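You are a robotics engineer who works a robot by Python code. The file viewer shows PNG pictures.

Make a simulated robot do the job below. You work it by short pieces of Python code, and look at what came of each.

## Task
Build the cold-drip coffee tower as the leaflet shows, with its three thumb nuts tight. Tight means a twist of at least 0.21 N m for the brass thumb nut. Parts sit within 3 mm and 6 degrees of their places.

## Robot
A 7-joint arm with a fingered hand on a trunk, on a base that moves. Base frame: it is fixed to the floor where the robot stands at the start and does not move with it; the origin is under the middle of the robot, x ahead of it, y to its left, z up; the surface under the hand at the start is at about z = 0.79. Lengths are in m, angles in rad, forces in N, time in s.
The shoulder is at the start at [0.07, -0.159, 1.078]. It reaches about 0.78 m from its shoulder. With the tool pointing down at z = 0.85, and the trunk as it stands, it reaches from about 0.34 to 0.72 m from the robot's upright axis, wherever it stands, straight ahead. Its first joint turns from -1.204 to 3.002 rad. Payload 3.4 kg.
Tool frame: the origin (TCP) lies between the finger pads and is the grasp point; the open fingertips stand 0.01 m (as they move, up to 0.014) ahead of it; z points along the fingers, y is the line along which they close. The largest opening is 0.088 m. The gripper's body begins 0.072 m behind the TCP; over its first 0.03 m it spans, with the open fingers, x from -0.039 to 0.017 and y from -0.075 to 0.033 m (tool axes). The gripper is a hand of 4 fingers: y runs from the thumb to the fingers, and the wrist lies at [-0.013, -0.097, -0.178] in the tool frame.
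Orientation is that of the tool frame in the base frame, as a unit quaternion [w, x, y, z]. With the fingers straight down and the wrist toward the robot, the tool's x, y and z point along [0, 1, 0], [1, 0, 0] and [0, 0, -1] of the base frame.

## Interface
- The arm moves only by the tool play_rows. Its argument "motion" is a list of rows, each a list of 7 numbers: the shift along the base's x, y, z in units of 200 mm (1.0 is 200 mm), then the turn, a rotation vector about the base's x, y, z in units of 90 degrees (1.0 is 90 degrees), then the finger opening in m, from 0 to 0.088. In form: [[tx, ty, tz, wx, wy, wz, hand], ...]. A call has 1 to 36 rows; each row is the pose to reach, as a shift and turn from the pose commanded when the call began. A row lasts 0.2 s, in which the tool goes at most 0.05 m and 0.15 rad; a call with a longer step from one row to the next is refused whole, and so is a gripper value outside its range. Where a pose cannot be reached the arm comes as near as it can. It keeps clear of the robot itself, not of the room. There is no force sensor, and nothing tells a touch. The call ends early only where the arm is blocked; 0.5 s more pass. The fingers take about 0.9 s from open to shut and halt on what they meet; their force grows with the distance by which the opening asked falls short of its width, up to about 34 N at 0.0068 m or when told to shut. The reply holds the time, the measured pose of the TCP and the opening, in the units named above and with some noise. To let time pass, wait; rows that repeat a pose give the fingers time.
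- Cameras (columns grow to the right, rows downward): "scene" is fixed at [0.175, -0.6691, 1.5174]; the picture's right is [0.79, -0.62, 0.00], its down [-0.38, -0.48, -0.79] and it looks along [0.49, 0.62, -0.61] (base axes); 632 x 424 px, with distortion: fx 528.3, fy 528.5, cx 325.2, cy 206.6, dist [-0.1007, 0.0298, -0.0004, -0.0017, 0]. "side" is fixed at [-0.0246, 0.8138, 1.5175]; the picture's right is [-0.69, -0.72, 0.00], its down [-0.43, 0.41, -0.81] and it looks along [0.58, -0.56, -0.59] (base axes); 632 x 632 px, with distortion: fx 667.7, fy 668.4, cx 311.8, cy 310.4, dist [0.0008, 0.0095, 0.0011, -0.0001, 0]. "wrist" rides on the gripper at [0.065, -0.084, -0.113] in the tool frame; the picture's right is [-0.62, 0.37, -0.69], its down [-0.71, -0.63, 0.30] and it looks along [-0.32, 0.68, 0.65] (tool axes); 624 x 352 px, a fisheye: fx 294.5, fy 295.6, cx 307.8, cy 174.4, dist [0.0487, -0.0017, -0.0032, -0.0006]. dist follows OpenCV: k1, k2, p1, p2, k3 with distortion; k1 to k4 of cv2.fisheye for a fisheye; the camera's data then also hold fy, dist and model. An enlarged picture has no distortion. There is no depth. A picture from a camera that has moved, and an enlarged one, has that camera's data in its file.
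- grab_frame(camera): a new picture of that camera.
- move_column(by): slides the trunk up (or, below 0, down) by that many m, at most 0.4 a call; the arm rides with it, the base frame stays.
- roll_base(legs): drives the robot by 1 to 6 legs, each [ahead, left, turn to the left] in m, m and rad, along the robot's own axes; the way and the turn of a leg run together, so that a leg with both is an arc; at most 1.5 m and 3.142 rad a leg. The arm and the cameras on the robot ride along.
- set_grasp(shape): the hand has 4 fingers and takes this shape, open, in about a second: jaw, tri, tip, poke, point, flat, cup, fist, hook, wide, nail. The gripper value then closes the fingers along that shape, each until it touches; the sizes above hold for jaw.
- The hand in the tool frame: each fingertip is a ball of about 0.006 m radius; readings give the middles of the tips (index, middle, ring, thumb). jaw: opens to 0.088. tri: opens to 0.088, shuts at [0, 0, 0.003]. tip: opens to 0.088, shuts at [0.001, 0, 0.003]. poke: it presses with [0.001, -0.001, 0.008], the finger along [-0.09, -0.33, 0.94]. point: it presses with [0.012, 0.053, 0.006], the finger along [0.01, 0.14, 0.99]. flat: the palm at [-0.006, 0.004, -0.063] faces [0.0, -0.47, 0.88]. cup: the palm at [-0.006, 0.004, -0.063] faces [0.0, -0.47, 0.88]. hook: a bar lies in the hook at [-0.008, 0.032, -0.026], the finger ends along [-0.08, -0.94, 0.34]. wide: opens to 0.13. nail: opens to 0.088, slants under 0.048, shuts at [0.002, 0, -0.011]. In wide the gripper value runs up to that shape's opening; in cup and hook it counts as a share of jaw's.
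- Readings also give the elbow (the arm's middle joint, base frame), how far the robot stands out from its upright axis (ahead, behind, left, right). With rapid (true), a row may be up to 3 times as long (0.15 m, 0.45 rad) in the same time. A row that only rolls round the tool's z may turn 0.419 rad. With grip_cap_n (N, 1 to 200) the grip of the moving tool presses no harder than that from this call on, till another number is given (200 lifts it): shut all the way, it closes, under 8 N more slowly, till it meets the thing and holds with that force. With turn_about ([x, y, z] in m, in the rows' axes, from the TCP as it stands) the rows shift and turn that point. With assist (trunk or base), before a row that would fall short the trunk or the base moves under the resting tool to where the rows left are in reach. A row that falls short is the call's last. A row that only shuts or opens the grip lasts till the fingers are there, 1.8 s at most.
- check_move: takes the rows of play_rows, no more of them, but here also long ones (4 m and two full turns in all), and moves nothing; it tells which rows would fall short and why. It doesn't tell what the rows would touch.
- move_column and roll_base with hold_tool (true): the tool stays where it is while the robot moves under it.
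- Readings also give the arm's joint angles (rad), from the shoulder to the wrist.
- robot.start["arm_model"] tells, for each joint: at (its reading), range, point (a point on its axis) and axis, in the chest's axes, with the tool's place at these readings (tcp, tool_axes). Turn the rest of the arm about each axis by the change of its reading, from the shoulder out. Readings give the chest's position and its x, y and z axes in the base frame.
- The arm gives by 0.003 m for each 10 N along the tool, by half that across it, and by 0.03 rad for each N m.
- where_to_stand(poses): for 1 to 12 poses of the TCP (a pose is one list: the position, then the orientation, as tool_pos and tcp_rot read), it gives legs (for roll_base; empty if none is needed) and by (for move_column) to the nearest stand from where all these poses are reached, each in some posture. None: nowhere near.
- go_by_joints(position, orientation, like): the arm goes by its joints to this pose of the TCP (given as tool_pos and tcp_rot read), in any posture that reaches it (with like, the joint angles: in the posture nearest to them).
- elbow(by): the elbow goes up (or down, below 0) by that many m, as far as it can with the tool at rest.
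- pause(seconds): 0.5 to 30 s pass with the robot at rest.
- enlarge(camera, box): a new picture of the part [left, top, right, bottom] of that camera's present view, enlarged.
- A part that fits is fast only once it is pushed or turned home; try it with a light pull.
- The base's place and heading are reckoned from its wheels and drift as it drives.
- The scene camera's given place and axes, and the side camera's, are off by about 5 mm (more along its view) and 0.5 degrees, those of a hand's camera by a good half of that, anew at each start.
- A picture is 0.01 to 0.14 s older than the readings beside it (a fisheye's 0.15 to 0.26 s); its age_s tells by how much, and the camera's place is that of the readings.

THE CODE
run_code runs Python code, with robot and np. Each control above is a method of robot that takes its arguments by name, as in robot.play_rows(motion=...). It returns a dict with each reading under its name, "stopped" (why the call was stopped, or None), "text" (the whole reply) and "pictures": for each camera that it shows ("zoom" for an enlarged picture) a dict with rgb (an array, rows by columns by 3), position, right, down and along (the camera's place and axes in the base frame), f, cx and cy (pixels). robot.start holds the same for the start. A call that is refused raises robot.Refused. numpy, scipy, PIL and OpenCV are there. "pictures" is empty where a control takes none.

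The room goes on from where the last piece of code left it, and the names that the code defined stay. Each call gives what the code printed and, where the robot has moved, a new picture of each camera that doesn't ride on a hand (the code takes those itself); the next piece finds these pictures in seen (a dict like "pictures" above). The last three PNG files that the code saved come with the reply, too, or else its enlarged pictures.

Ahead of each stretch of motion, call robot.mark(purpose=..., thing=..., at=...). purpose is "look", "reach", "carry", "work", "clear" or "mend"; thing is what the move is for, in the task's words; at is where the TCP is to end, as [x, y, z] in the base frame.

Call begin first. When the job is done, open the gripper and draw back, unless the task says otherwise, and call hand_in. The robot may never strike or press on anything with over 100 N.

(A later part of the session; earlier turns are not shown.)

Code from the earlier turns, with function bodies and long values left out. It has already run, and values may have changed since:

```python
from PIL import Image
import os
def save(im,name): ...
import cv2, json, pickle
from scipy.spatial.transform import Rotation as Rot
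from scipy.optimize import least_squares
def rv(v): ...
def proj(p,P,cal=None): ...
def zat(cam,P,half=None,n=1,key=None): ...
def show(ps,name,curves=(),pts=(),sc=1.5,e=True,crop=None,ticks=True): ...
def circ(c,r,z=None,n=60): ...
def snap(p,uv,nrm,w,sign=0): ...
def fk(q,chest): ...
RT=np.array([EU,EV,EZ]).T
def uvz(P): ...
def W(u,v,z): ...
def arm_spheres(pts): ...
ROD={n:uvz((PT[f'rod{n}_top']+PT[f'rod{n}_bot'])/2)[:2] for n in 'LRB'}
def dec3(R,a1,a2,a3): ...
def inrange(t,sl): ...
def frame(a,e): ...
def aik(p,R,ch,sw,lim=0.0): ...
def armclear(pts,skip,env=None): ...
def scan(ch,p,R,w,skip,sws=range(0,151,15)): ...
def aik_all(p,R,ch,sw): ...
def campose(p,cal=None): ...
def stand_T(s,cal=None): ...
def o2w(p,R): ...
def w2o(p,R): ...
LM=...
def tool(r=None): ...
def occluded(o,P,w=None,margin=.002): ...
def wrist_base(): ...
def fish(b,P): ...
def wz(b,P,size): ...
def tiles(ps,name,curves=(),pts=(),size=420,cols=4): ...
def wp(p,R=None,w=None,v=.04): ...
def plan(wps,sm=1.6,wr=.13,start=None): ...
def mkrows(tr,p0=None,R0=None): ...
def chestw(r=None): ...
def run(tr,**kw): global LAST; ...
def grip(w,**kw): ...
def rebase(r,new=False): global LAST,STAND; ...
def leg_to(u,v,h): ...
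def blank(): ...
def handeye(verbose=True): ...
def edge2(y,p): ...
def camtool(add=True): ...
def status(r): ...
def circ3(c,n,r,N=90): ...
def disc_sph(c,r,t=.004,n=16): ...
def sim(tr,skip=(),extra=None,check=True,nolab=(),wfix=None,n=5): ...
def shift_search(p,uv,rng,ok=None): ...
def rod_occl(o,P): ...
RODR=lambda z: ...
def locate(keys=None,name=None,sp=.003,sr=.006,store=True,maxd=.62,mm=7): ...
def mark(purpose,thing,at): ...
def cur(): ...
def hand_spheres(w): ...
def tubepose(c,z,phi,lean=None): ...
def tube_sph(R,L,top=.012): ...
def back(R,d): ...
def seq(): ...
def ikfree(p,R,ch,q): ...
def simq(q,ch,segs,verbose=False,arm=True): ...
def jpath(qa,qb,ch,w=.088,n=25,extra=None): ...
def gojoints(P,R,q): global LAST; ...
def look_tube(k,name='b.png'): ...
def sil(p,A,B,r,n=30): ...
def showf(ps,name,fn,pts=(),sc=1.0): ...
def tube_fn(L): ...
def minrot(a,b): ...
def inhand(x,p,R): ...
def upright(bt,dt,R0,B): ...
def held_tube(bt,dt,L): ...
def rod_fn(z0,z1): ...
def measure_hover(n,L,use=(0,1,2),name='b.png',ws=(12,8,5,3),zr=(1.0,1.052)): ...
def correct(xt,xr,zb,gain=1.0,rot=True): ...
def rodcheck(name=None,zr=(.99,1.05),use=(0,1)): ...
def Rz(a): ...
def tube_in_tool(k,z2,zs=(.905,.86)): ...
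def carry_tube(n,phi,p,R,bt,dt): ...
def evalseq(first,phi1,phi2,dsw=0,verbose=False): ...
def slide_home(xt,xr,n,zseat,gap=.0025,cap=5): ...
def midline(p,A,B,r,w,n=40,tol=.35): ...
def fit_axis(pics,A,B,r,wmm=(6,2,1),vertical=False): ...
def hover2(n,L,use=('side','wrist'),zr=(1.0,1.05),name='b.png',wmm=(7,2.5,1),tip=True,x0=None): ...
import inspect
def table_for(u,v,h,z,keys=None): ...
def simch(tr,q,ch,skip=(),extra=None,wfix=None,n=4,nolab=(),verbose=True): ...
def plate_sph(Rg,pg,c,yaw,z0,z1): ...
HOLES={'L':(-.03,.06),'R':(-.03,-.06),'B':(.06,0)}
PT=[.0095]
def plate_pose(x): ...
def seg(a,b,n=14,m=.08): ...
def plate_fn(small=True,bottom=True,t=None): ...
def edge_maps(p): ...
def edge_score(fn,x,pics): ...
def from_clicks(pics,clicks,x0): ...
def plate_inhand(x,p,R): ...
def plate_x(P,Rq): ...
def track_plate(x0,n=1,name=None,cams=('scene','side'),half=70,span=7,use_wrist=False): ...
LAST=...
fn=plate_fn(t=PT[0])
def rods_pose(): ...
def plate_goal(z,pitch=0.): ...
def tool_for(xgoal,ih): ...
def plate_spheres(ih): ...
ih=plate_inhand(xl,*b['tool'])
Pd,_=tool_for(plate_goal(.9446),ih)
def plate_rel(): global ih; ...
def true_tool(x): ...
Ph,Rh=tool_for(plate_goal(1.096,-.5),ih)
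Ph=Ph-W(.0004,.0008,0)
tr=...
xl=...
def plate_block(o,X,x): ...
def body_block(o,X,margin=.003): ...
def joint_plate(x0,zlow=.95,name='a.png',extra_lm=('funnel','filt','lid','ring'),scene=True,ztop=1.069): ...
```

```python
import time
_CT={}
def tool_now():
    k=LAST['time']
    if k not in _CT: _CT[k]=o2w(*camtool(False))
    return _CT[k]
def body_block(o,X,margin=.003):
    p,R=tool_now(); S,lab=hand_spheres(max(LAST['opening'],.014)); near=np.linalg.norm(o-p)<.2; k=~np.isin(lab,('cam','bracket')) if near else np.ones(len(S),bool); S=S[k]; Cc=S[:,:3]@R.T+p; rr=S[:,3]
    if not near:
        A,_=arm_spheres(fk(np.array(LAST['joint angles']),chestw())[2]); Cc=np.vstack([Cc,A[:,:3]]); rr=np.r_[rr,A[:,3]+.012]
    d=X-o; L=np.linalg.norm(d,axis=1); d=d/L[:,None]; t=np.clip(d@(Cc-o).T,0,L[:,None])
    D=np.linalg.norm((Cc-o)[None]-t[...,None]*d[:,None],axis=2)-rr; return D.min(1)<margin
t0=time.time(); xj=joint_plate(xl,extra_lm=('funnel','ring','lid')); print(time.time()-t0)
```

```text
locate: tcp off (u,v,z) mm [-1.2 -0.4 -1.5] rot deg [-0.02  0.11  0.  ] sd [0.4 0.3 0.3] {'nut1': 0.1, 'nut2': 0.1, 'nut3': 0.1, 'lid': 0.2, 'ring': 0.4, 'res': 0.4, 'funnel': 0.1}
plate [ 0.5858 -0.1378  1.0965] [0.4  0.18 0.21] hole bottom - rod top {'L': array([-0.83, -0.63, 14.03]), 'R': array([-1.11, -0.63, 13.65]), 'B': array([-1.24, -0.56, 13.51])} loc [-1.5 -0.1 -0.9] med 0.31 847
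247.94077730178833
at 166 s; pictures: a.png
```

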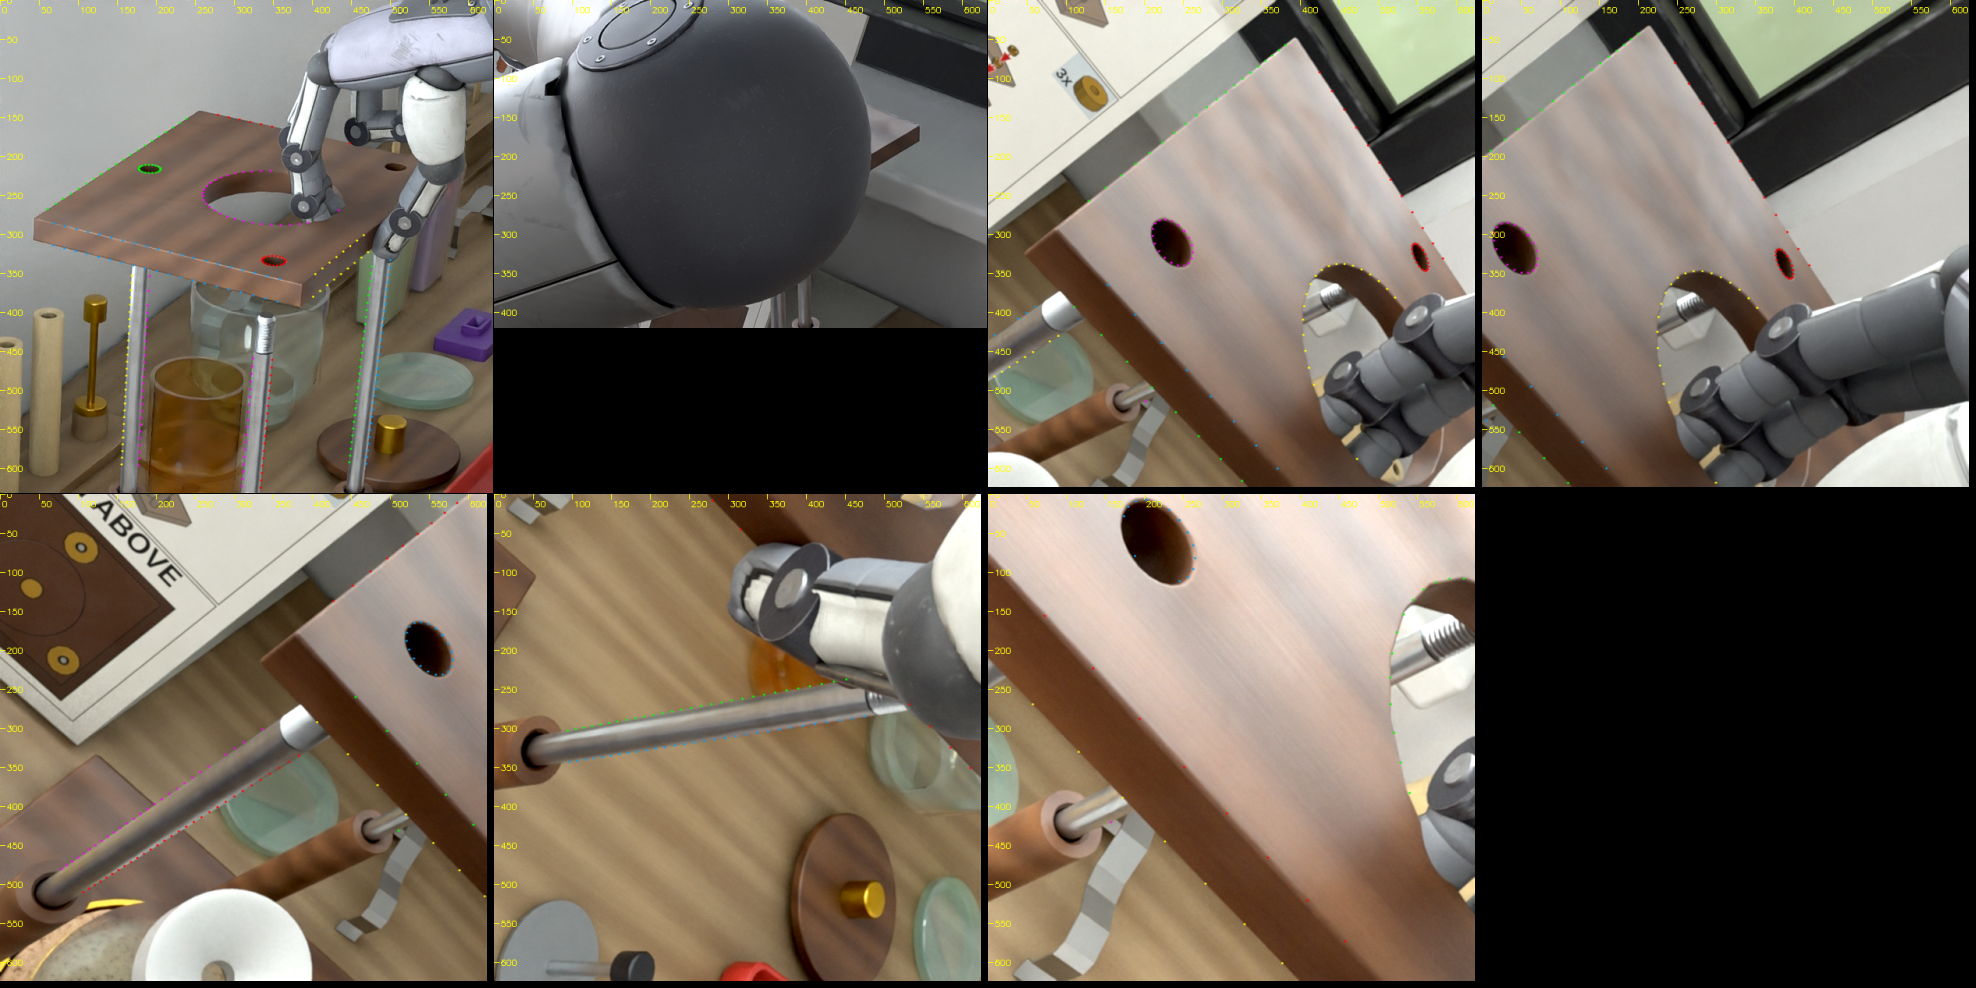

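```python
src=inspect.getsource(joint_plate)
src=src.replace("def joint_plate(x0,zlow=.95,name='a.png',extra_lm=('funnel','filt','lid','ring'),scene=True,ztop=1.069):","def joint_plate(x0,zlow=.95,name='a.png',extra_lm=('funnel',),scene=False,loc0=None,rods='LR'):")
src=src.replace("b=locate(store=False); loc0=b.get('loc',np.zeros(6)).copy();","global LOC; b=wrist_base(); loc0=LOC.copy() if loc0 is None else loc0;")
src=src.replace("half=66,n=3","half=66,n=1").replace("half=80,n=2","half=80,n=1")
src=src.replace("((P0+R0@np.array([-.015,.045,0]),.045),(P0+R0@np.array([.03,.02,0]),.055),(W(*ROD['L'],zr),.04),(W(*ROD['R'],zr-.03),.05),(W(*ROD['B'],zr-.05),.05))","[(P0+R0@np.array([-.015,.045,0]),.05)]+[(W(*ROD[k],zr-(0 if k=='L' else .03)),.05) for k in rods]")
src=src.replace("    return y[:6]","    LOC=y[6:12].copy(); return y[:6]").replace("for w in(8,5,3,2):","for w in(14,9,5,3,2):")
src=src.replace("ims+=[ims[0]*0]*(8-len(ims)); save(np.vstack([np.hstack(ims[:4]),np.hstack(ims[4:8])]),name)","save(np.hstack(ims[:4]),name)")
exec(src,globals()); JP_SRC=src
LOC=np.r_[W(-.0015,-.0001,-.0009),0,0,0]
def plate_move(xnow,xgoal,gain=1.,rot=True):
    p,R=cur(); pa,_=tool_now(); pa=pa+LOC[:3]; P0,R0=plate_pose(xnow); P1,R1=plate_pose(xgoal); Q=rv(Rot.from_matrix(R1@R0.T).as_rotvec()*gain) if rot else np.eye(3)
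    d=P1-P0; d[:2]*=gain
    return p+(Q@(pa-P0)+P0+d-pa),Q@R
t0=time.time()
xg=plate_goal(1.0862); P1,R1=plate_move(xj,xg,rot=False)
tr=plan([wp(P1,R1,v=.004)],sm=1.0); r=run(tr); print(r['fingertips'])
xj=joint_plate(np.r_[xg[:3],xj[3:]]); print(time.time()-t0)
```

```text
t 167.2 stopped None tcp(cam) [ 0.5515 -0.1373  1.083 ] err cam [ 2.2 -0.5  0.6] read [2.8 0.7 2.2] deg [ 0.08  0.28 -0.06] open 0.0138 q [2.269, 0.93, 1.079, 2.339, 1.112, 1.283, -1.676] sw 70 chest z 1.1833
[[0.0069, 0.0123, 0.0027], [-0.0069, 0.0121, 0.0023], [-0.0205, -0.004, -0.0545], [-0.0003, -0.0146, 0.0018]]
plate [ 0.5883 -0.1371  1.0867] [0.38 0.17 0.1 ] hole bottom - rod top {'L': array([1.67, 0.03, 4.15]), 'R': array([1.35, 0.03, 3.81]), 'B': array([1.24, 0.07, 3.82])} loc [-1.1  0.8  0.2] med 0.26 632
87.10837054252625
at 167 s; pictures: scene, side, a.png
```

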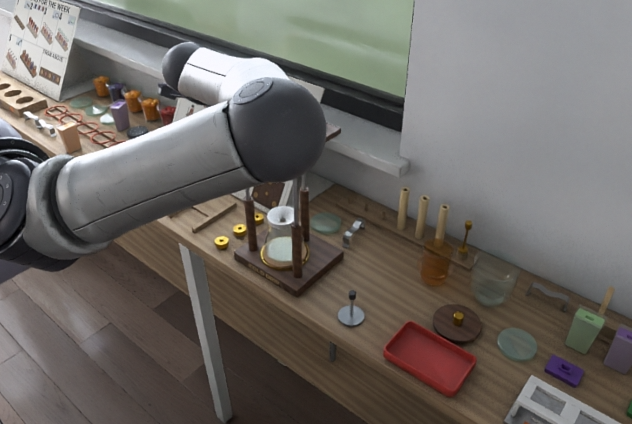

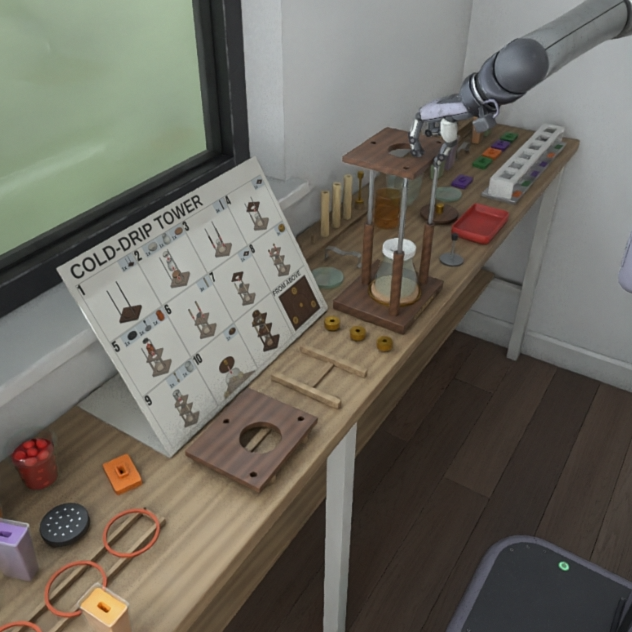

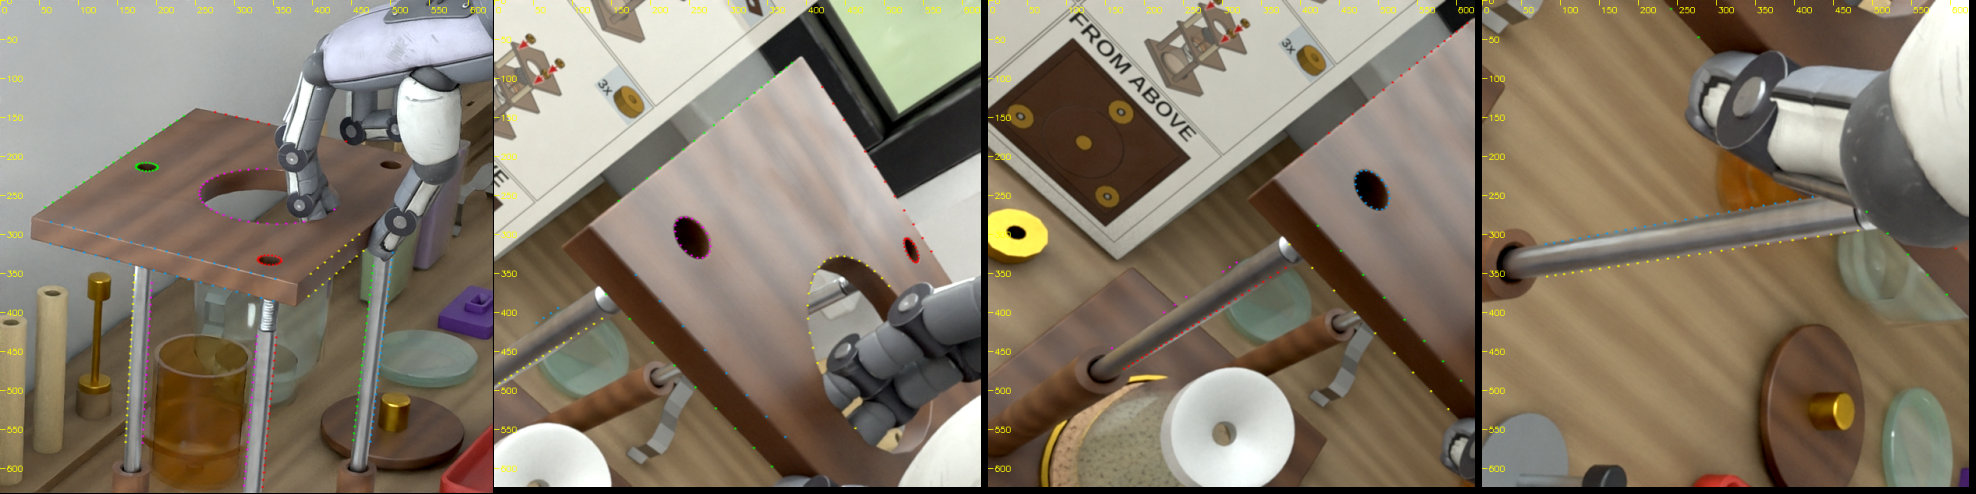

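```python
xg=plate_goal(1.0778); P1,R1=plate_move(xj,xg,gain=.65,rot=False); p,R=cur()
tr=plan([wp([P1[0],P1[1],p[2]-.003],v=.002),wp(P1,v=.002)],sm=.8); r=run(tr); print(r['fingertips'])
xj=joint_plate(np.r_[xg[:3],xj[3:]])
```

```text
t 168.6 stopped None tcp(cam) [ 0.5496 -0.1366  1.0776] err cam [1.3 0.2 4.1] read [ 0.7 -0.9  5.3] deg [ 0.23  0.04 -0.15] open 0.0147 q [2.258, 0.934, 1.066, 2.351, 1.082, 1.279, -1.656] sw 70 chest z 1.1837
[[0.0069, 0.0123, 0.0027], [-0.0069, 0.0121, 0.0023], [-0.0205, -0.004, -0.0545], [0.0007, -0.0149, 0.0019]]
plate [ 0.5879 -0.1376  1.08  ] [-1.98 -2.45  0.89] hole bottom - rod top {'L': array([ 3.58,  0.26, -4.93]), 'R': array([-1.65,  0.44,  0.2 ]), 'B': array([ 0.63, -3.36, -3.76])} loc [2.3 1.5 2.8] med 0.31 509
at 169 s; pictures: scene, side, a.png
```

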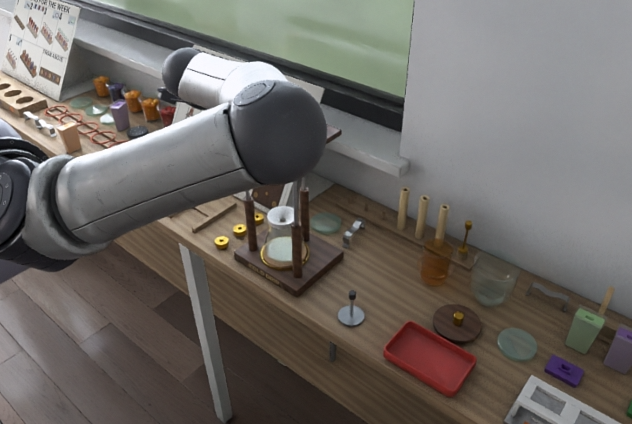

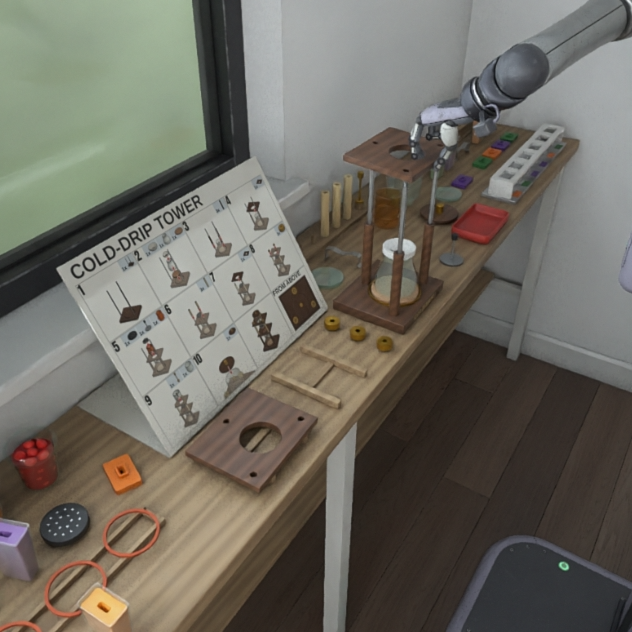

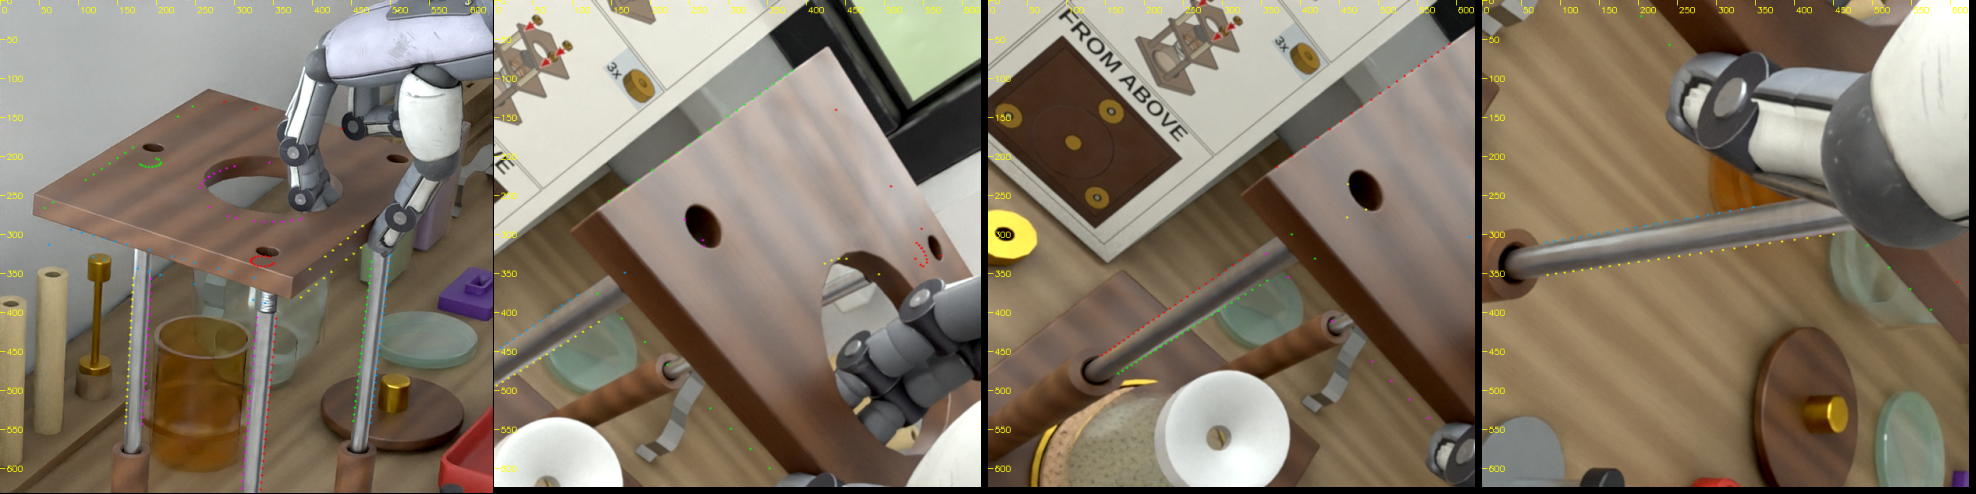

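```python
src=JP_SRC.replace("loc0=None,rods='LR'):","loc0=None,rods='LR',search=True):").replace("global LOC;","global LOC,JPS;")
src=src.replace("    pf=plate_fn(t=PT[0])\n","""    pf=plate_fn(t=PT[0]); JPS=ps
    if search:
        pu=[p for p in ps if 'only' not in p][:3]
        for p in pu:
            if p['cam']=='wrist': p['loc']=loc0
        piv=np.array([-.04,0,-.005]); cand=[]
        def mkx(d):
            Q=rv([0,0,d[0]])@R0@rv([d[1],d[2],0]); return plate_x(P0+R0@piv+W(d[4],d[5],d[3])-Q@piv,Q)
        for dp in np.radians(np.arange(-6,4.1,1.)):
            for dr in np.radians(np.arange(-3,3.1,1.5)):
                for dz in np.arange(-.002,.0071,.0015):
                    d=np.array([0,dr,dp,dz,0,0]); cand.append((edge_score(pf,mkx(d),pu),d))
        cand.sort(key=lambda a:-a[0]); rng=np.random.default_rng(0); top=cand[:8]
        for sc in(1,.7,.5,.3):
            new=[d+rng.normal(size=6)*sc*np.array([.015,.012,.01,.001,.001,.001]) for s_,d in top for i in range(25)]
            top=sorted(top+[(edge_score(pf,mkx(d),pu),d) for d in new],key=lambda a:-a[0])[:8]
        x0=mkx(top[0][1]); print('search',round(float(top[0][0]),1),np.round(x0[:3],4),np.round(np.degrees(x0[3:6]),2))
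""").replace("for w in(14,9,5,3,2):","for w in(9,6,4,3,2):")
exec(src,globals()); JP_SRC2=src
LOC=np.r_[W(-.0012,.0004,-.0003),0,0,0]
t0=time.time(); xj=joint_plate(np.r_[xg[:3],np.radians([.38,.17,.1])]); print(time.time()-t0)
```

```text
search 22.1 [ 0.5865 -0.138   1.0829] [-1.79  0.45 -2.51]
plate [ 0.5862 -0.1371  1.0841] [-1.5   0.26 -2.25] hole bottom - rod top {'L': array([1.93, 1.09, 0.42]), 'R': array([-2.32,  1.13, -0.12]), 'B': array([-0.56, -1.82,  3.69])} loc [-1.6  1.3  0.8] med 0.27 657
66.68283820152283
at 169 s; pictures: a.png
```

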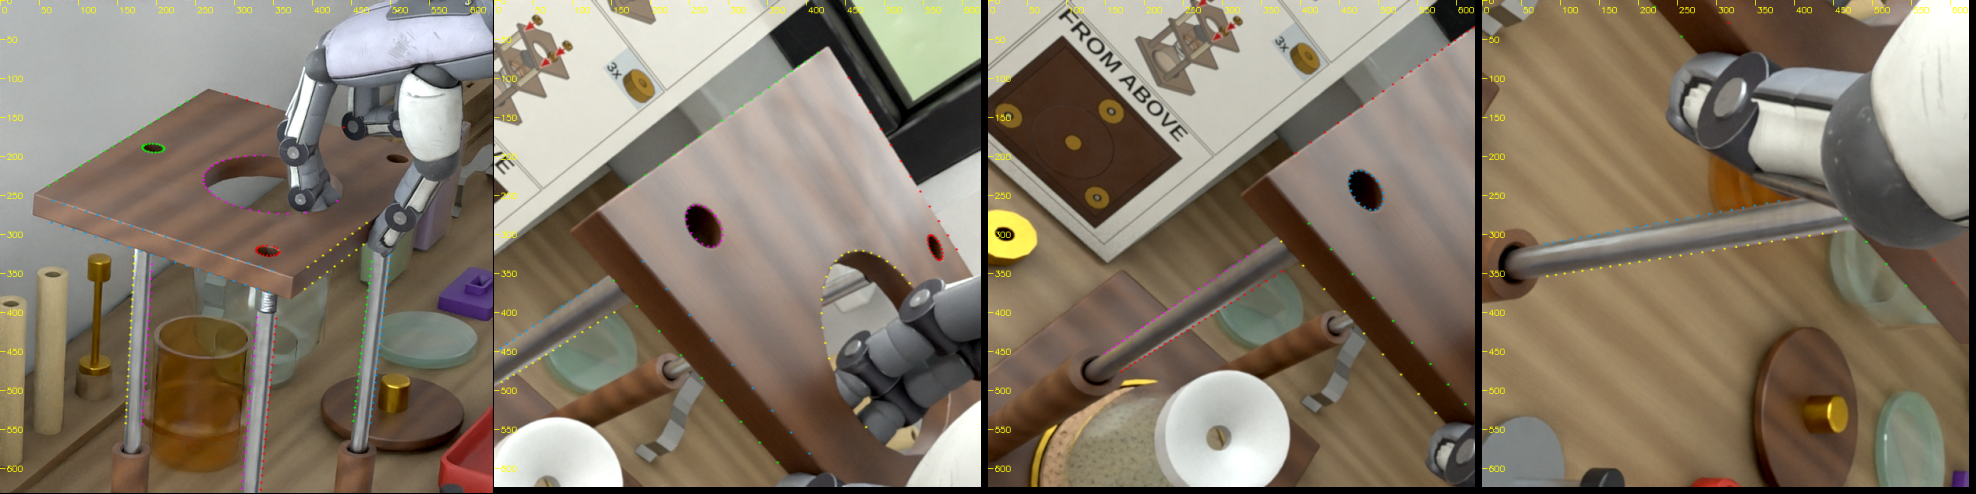

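```python
p,R=cur(); mark('mend','plate',p+[0,0,.008])
tr=plan([wp(p+[0,0,.0085],v=.004)],sm=.8); r=run(tr); print(r['fingertips'])
xj=joint_plate(np.array([.5862,-.1371,1.0865,*np.radians([-1.,.2,-.5])]))
```

```text
t 169.8 stopped None tcp(cam) [ 0.5499 -0.1378  1.0825] err cam [ 1.5 -1.   0.5] read [ 2.  -0.7  0.7] deg [ 0.15  0.2  -0.05] open 0.0139 q [2.272, 0.932, 1.073, 2.346, 1.108, 1.283, -1.67] sw 70 chest z 1.1841
[[0.0082, 0.012, 0.0029], [-0.0069, 0.0121, 0.0023], [-0.0205, -0.004, -0.0545], [-0.0002, -0.015, 0.0018]]
search 21.2 [ 0.5865 -0.1374  1.0862] [-1.12 -0.75  0.04]
plate [ 0.5868 -0.138   1.0851] [-0.62 -0.36  0.19] hole bottom - rod top {'L': array([ 1.2 , -0.39,  2.05]), 'R': array([-1.22, -0.38,  2.8 ]), 'B': array([-0.28, -1.93,  2.13])} loc [-1.2 -0.1  0.3] med 0.26 632
at 170 s; pictures: scene, side, a.png
```

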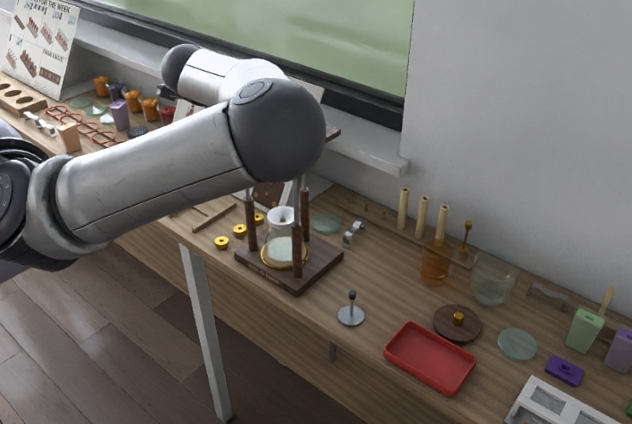

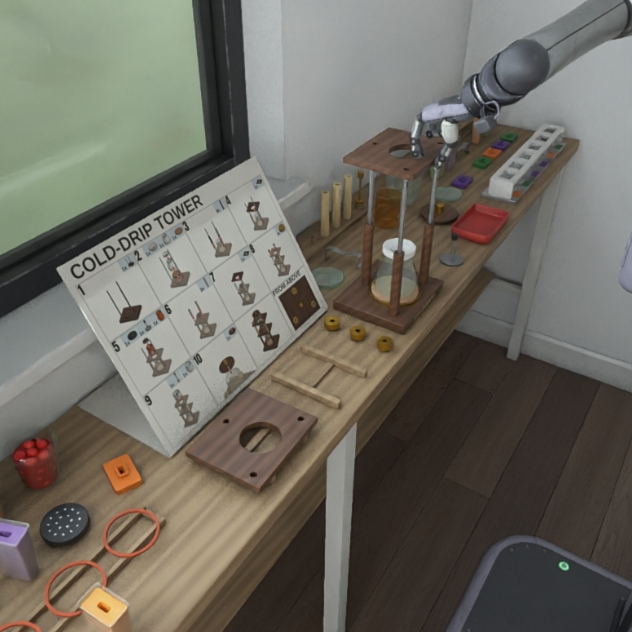

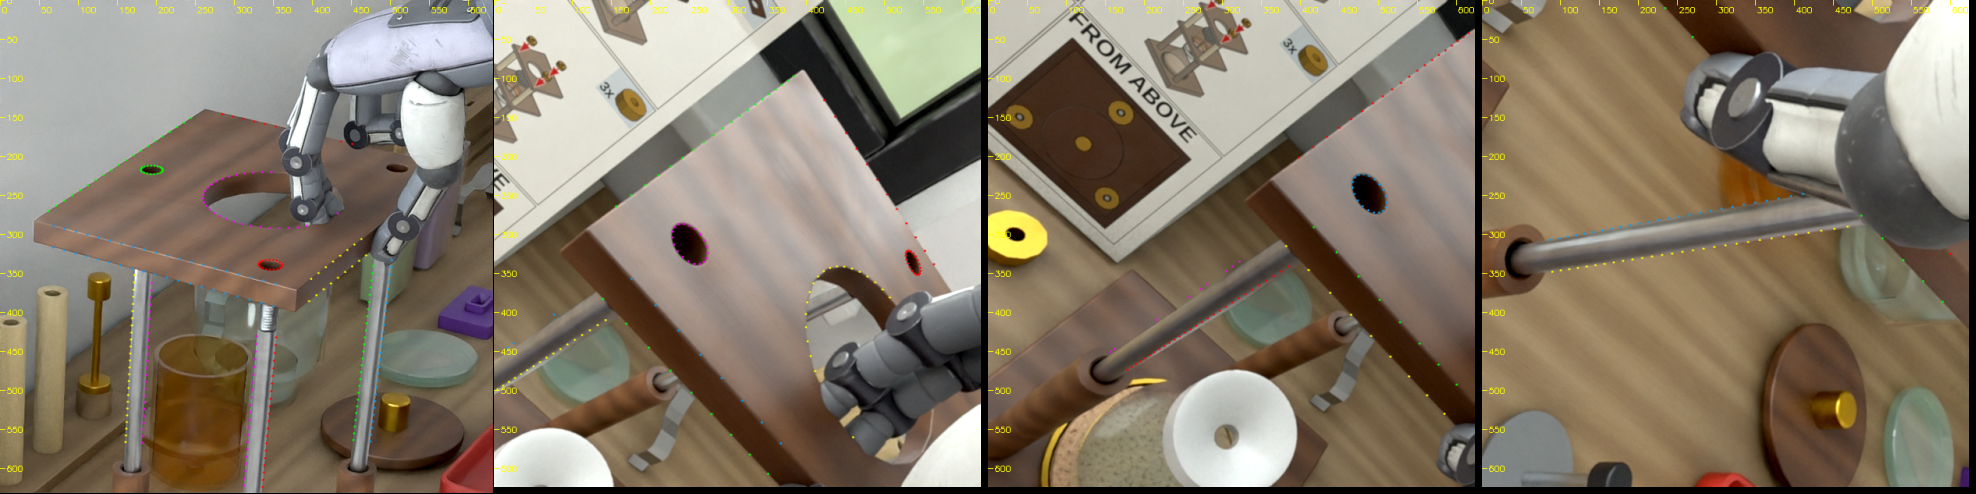

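```python
xg=plate_goal(1.0845,.3); P1,R1=plate_move(xj,xg)
tr=plan([wp(P1,R1,v=.001)],sm=.8); r=run(tr); print(len(tr),r['fingertips'])
xj=joint_plate(xg)
```

```text
t 170.5 stopped None tcp(cam) [ 0.5495 -0.1369  1.0814] err cam [ 1.1 -0.3  0. ] read [1.4 0.1 1.1] deg [-0.13  0.31 -0.32] open 0.0139 q [2.272, 0.942, 1.072, 2.346, 1.108, 1.267, -1.693] sw 71 chest z 1.1841
2 [[0.0082, 0.012, 0.0029], [-0.0069, 0.0121, 0.0023], [-0.0205, -0.004, -0.0545], [-0.0002, -0.015, 0.0018]]
search 20.3 [ 0.5858 -0.1364  1.0852] [ 0.08 -0.47  0.3 ]
plate [ 0.5866 -0.1366  1.0858] [-0.44 -0.46  0.29] hole bottom - rod top {'L': array([0.76, 0.86, 2.7 ]), 'R': array([-1.27,  0.86,  3.67]), 'B': array([-0.53, -0.39,  2.74])} loc [-0.2  2.7  0.5] med 0.25 661
at 170 s; pictures: scene, side, a.png
```

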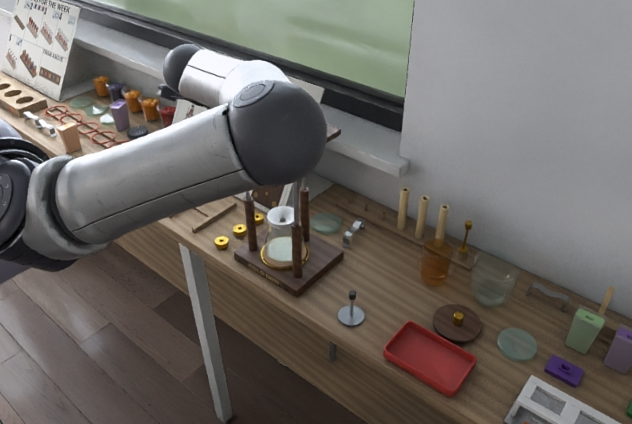

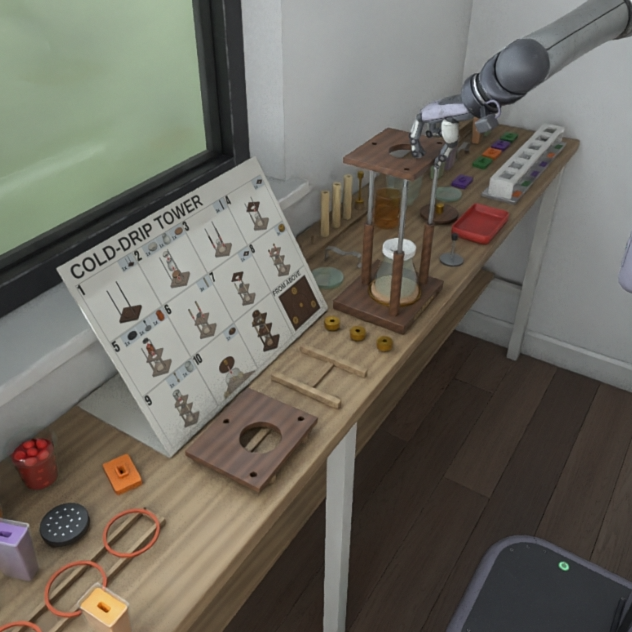

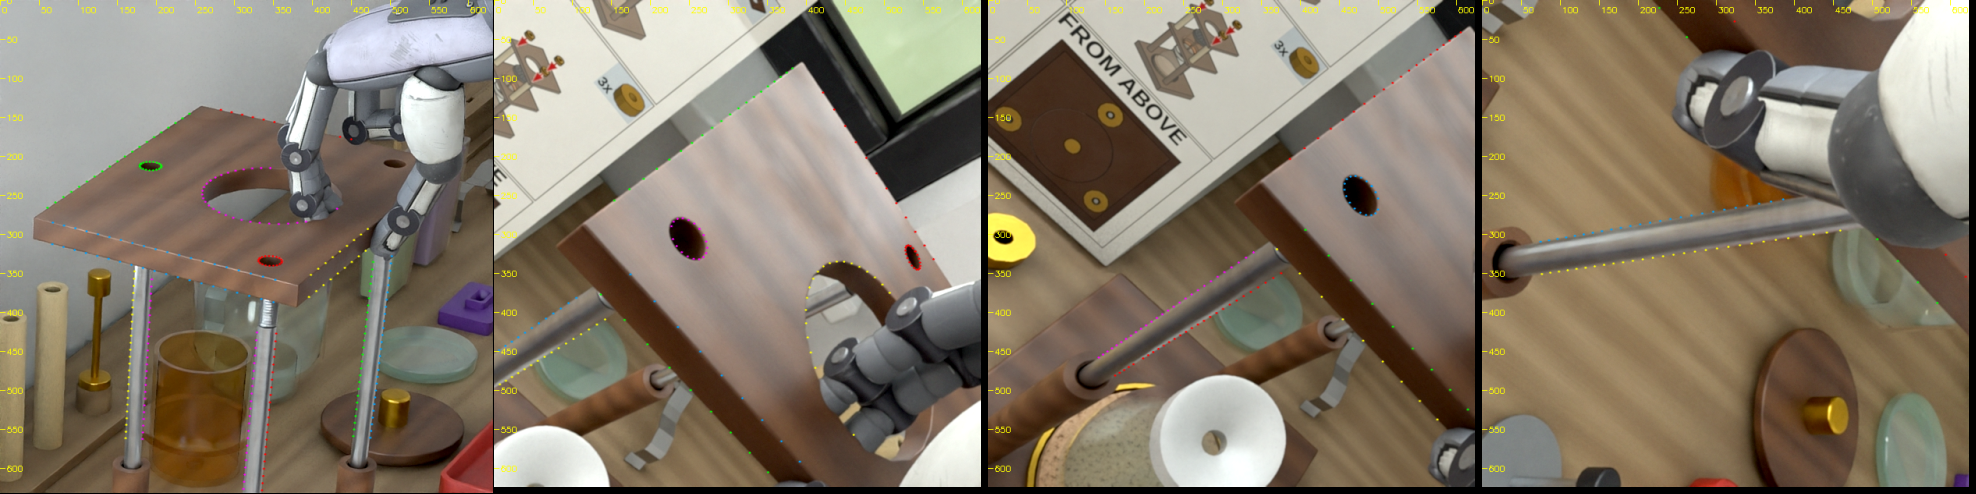

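```python
xg=plate_goal(1.0842,.3); xg[4]=xj[4]*.6; P1,R1=plate_move(xj,xg,gain=.9)
tr=plan([wp(P1,R1,v=.001)],sm=.8); r=run(tr); print(len(tr),r['fingertips'])
xj=joint_plate(xg)
```

```text
t 171.3 stopped None tcp(cam) [ 0.5495 -0.1371  1.081 ] err cam [0.9 0.5 1.3] read [ 0.5 -0.4  2.1] deg [ 0.03  0.1  -0.01] open 0.0139 q [2.246, 0.963, 1.089, 2.351, 1.094, 1.26, -1.714] sw 72 chest z 1.1846
3 [[0.0082, 0.012, 0.0029], [-0.0069, 0.0121, 0.0023], [-0.0205, -0.004, -0.0545], [-0.0002, -0.015, 0.0018]]
search 22.3 [ 0.5868 -0.136   1.0845] [ 0.22 -0.03  0.29]
plate [ 0.5866 -0.1361  1.0843] [ 0.65 -0.17  0.03] hole bottom - rod top {'L': array([-0.27,  0.91,  1.37]), 'R': array([-0.02,  0.92,  1.72]), 'B': array([-0.42,  1.37,  1.5 ])} loc [-0.2  2.9 -1.1] med 0.28 664
at 171 s; pictures: scene, side, a.png
```

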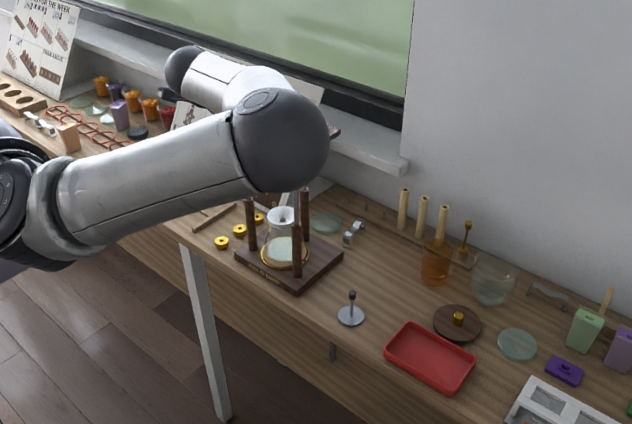

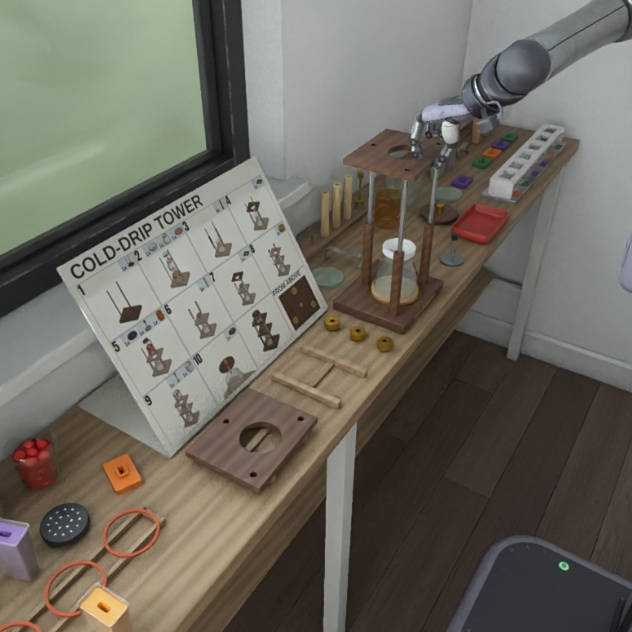

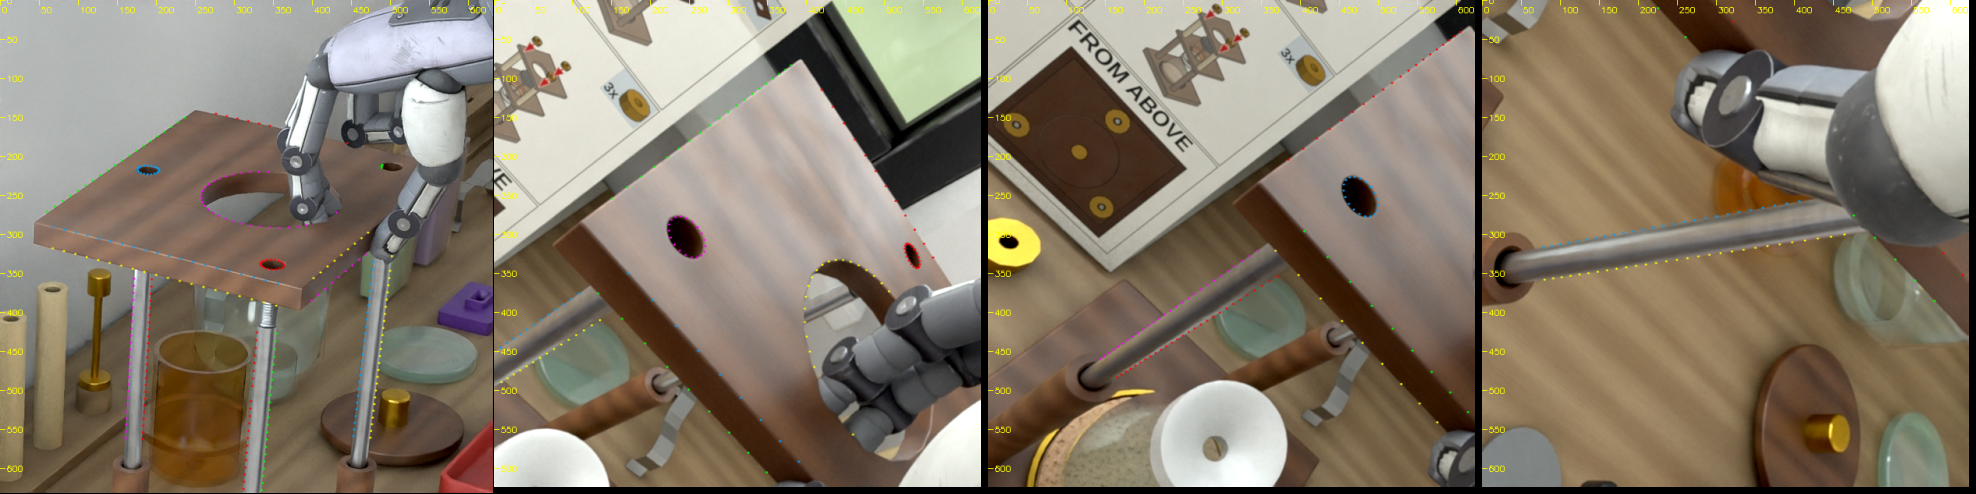

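```python
mark('carry','plate',Pd)
p,R=cur(); P1=p+W(.0001,-.001,-.0003)
tr=[(P1,R,0.),(P1-[0,0,.0007],R,0.),(P1-[0,0,.002],R,0.),(P1-[0,0,.0035],R,0.),(P1-[0,0,.005],R,0.)]; r=run(tr); print(len(tr),r['fingertips'])
xg=plate_goal(1.0795); xj=joint_plate(xg)
```

```text
t 172.6 stopped None tcp(cam) [ 0.5481 -0.1376  1.0737] err cam [-0.6  1.  -0.8] read [ 1.4 -0.5  0.9] deg [ 0.11  0.19 -0.01] open 0.0139 q [2.238, 0.969, 1.079, 2.356, 1.073, 1.255, -1.707] sw 72 chest z 1.1846
5 [[0.0082, 0.012, 0.0029], [-0.0069, 0.0121, 0.0023], [-0.0205, -0.004, -0.0545], [-0.0002, -0.015, 0.0018]]
search 17.4 [ 0.5864 -0.1363  1.0772] [ 0.37 -1.97 -0.45]
plate [ 0.5868 -0.1375  1.079 ] [ 0.93 -0.17  0.16] hole bottom - rod top {'L': array([-0.44, -0.68, -3.86]), 'R': array([ 0.39, -0.67, -3.5 ]), 'B': array([-0.3 ,  0.22, -3.94])} loc [1.1 1.5 0.8] med 0.28 655
at 173 s; pictures: scene, side, a.png
```

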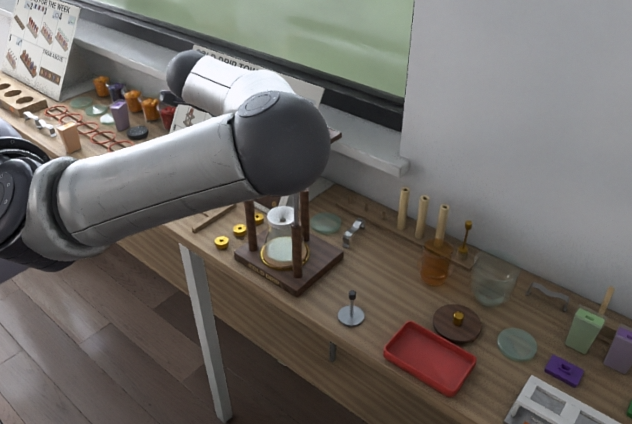

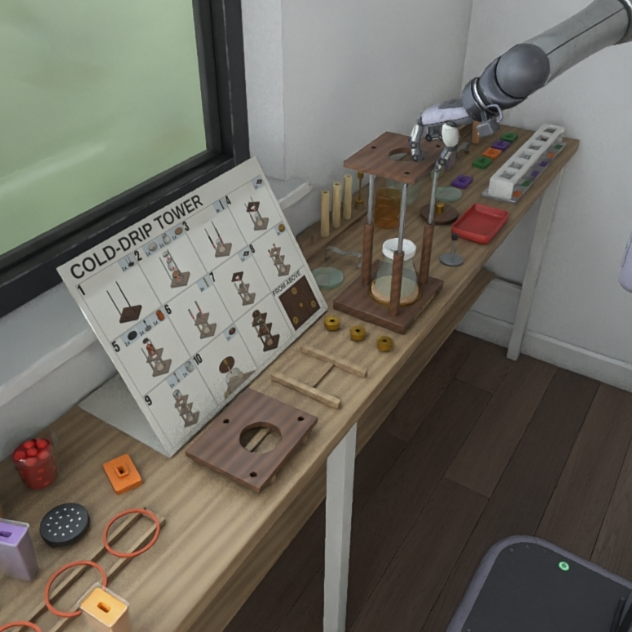

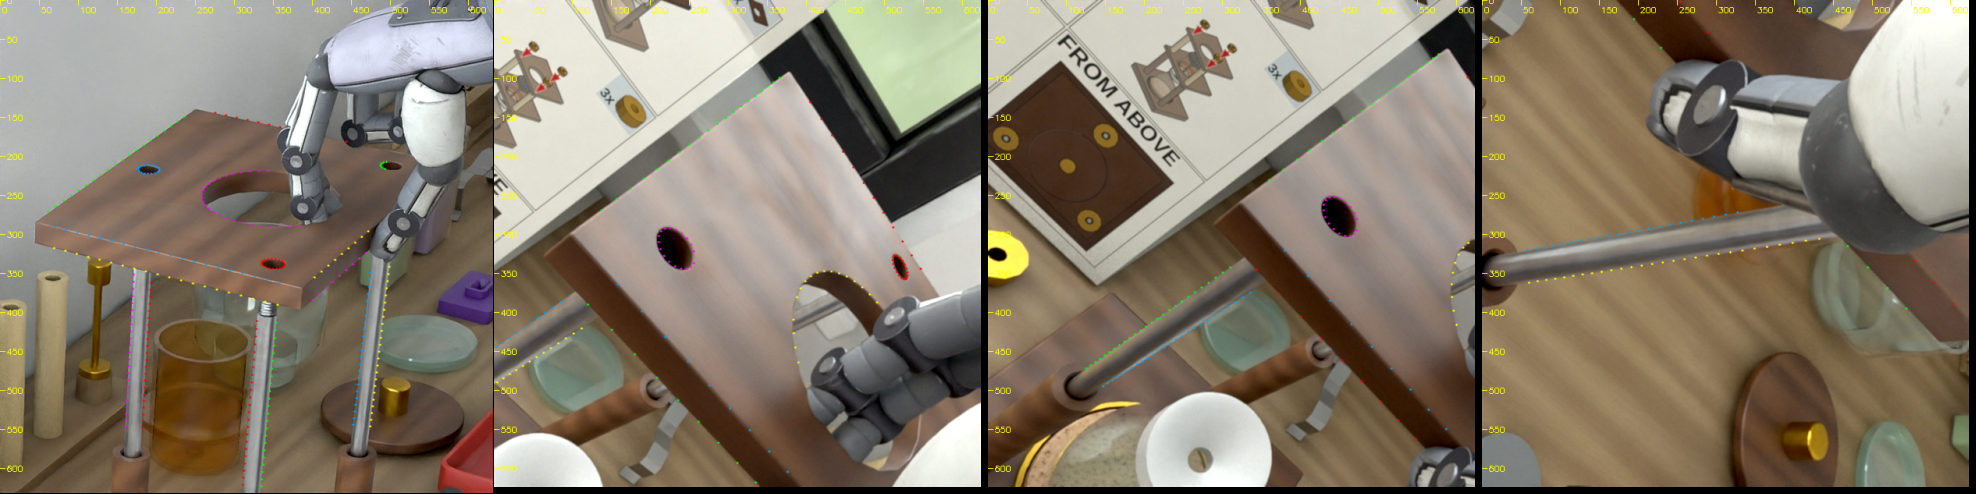

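```python
p,R=cur(); P1=p+W(0,.0003,-.03)
tr=plan([wp(p+W(0,.0002,-.006),v=.003),wp(P1,v=.006)],sm=1.0); r=run(tr); print(len(tr),r['fingertips'])
xg=plate_goal(1.049); xj=joint_plate(xg,zlow=.94)
```

```text
t 174.7 stopped None tcp(cam) [ 0.5483 -0.139   1.0448] err cam [-0.4 -0.6  0.3] read [ 1.  -0.7  0.4] deg [ 0.02  0.22 -0.02] open 0.0138 q [2.178, 0.958, 1.026, 2.375, 0.962, 1.232, -1.635] sw 71 chest z 1.1846
8 [[0.0082, 0.012, 0.0029], [-0.0069, 0.0121, 0.0023], [-0.0205, -0.004, -0.0545], [-0.0002, -0.015, 0.0018]]
search 19.0 [ 0.5874 -0.1387  1.0489] [-0.04 -0.11  1.41]
plate [ 0.5861 -0.1374  1.049 ] [0.39 0.15 0.41] hole bottom - rod top {'L': array([ -0.61,  -0.23, -33.45]), 'R': array([ -0.9 ,  -0.23, -33.76]), 'B': array([ -1.03,  -0.18, -34.24])} loc [ 0.2  3.2 -0.4] med 0.31 624
at 175 s; pictures: scene, side, a.png
```

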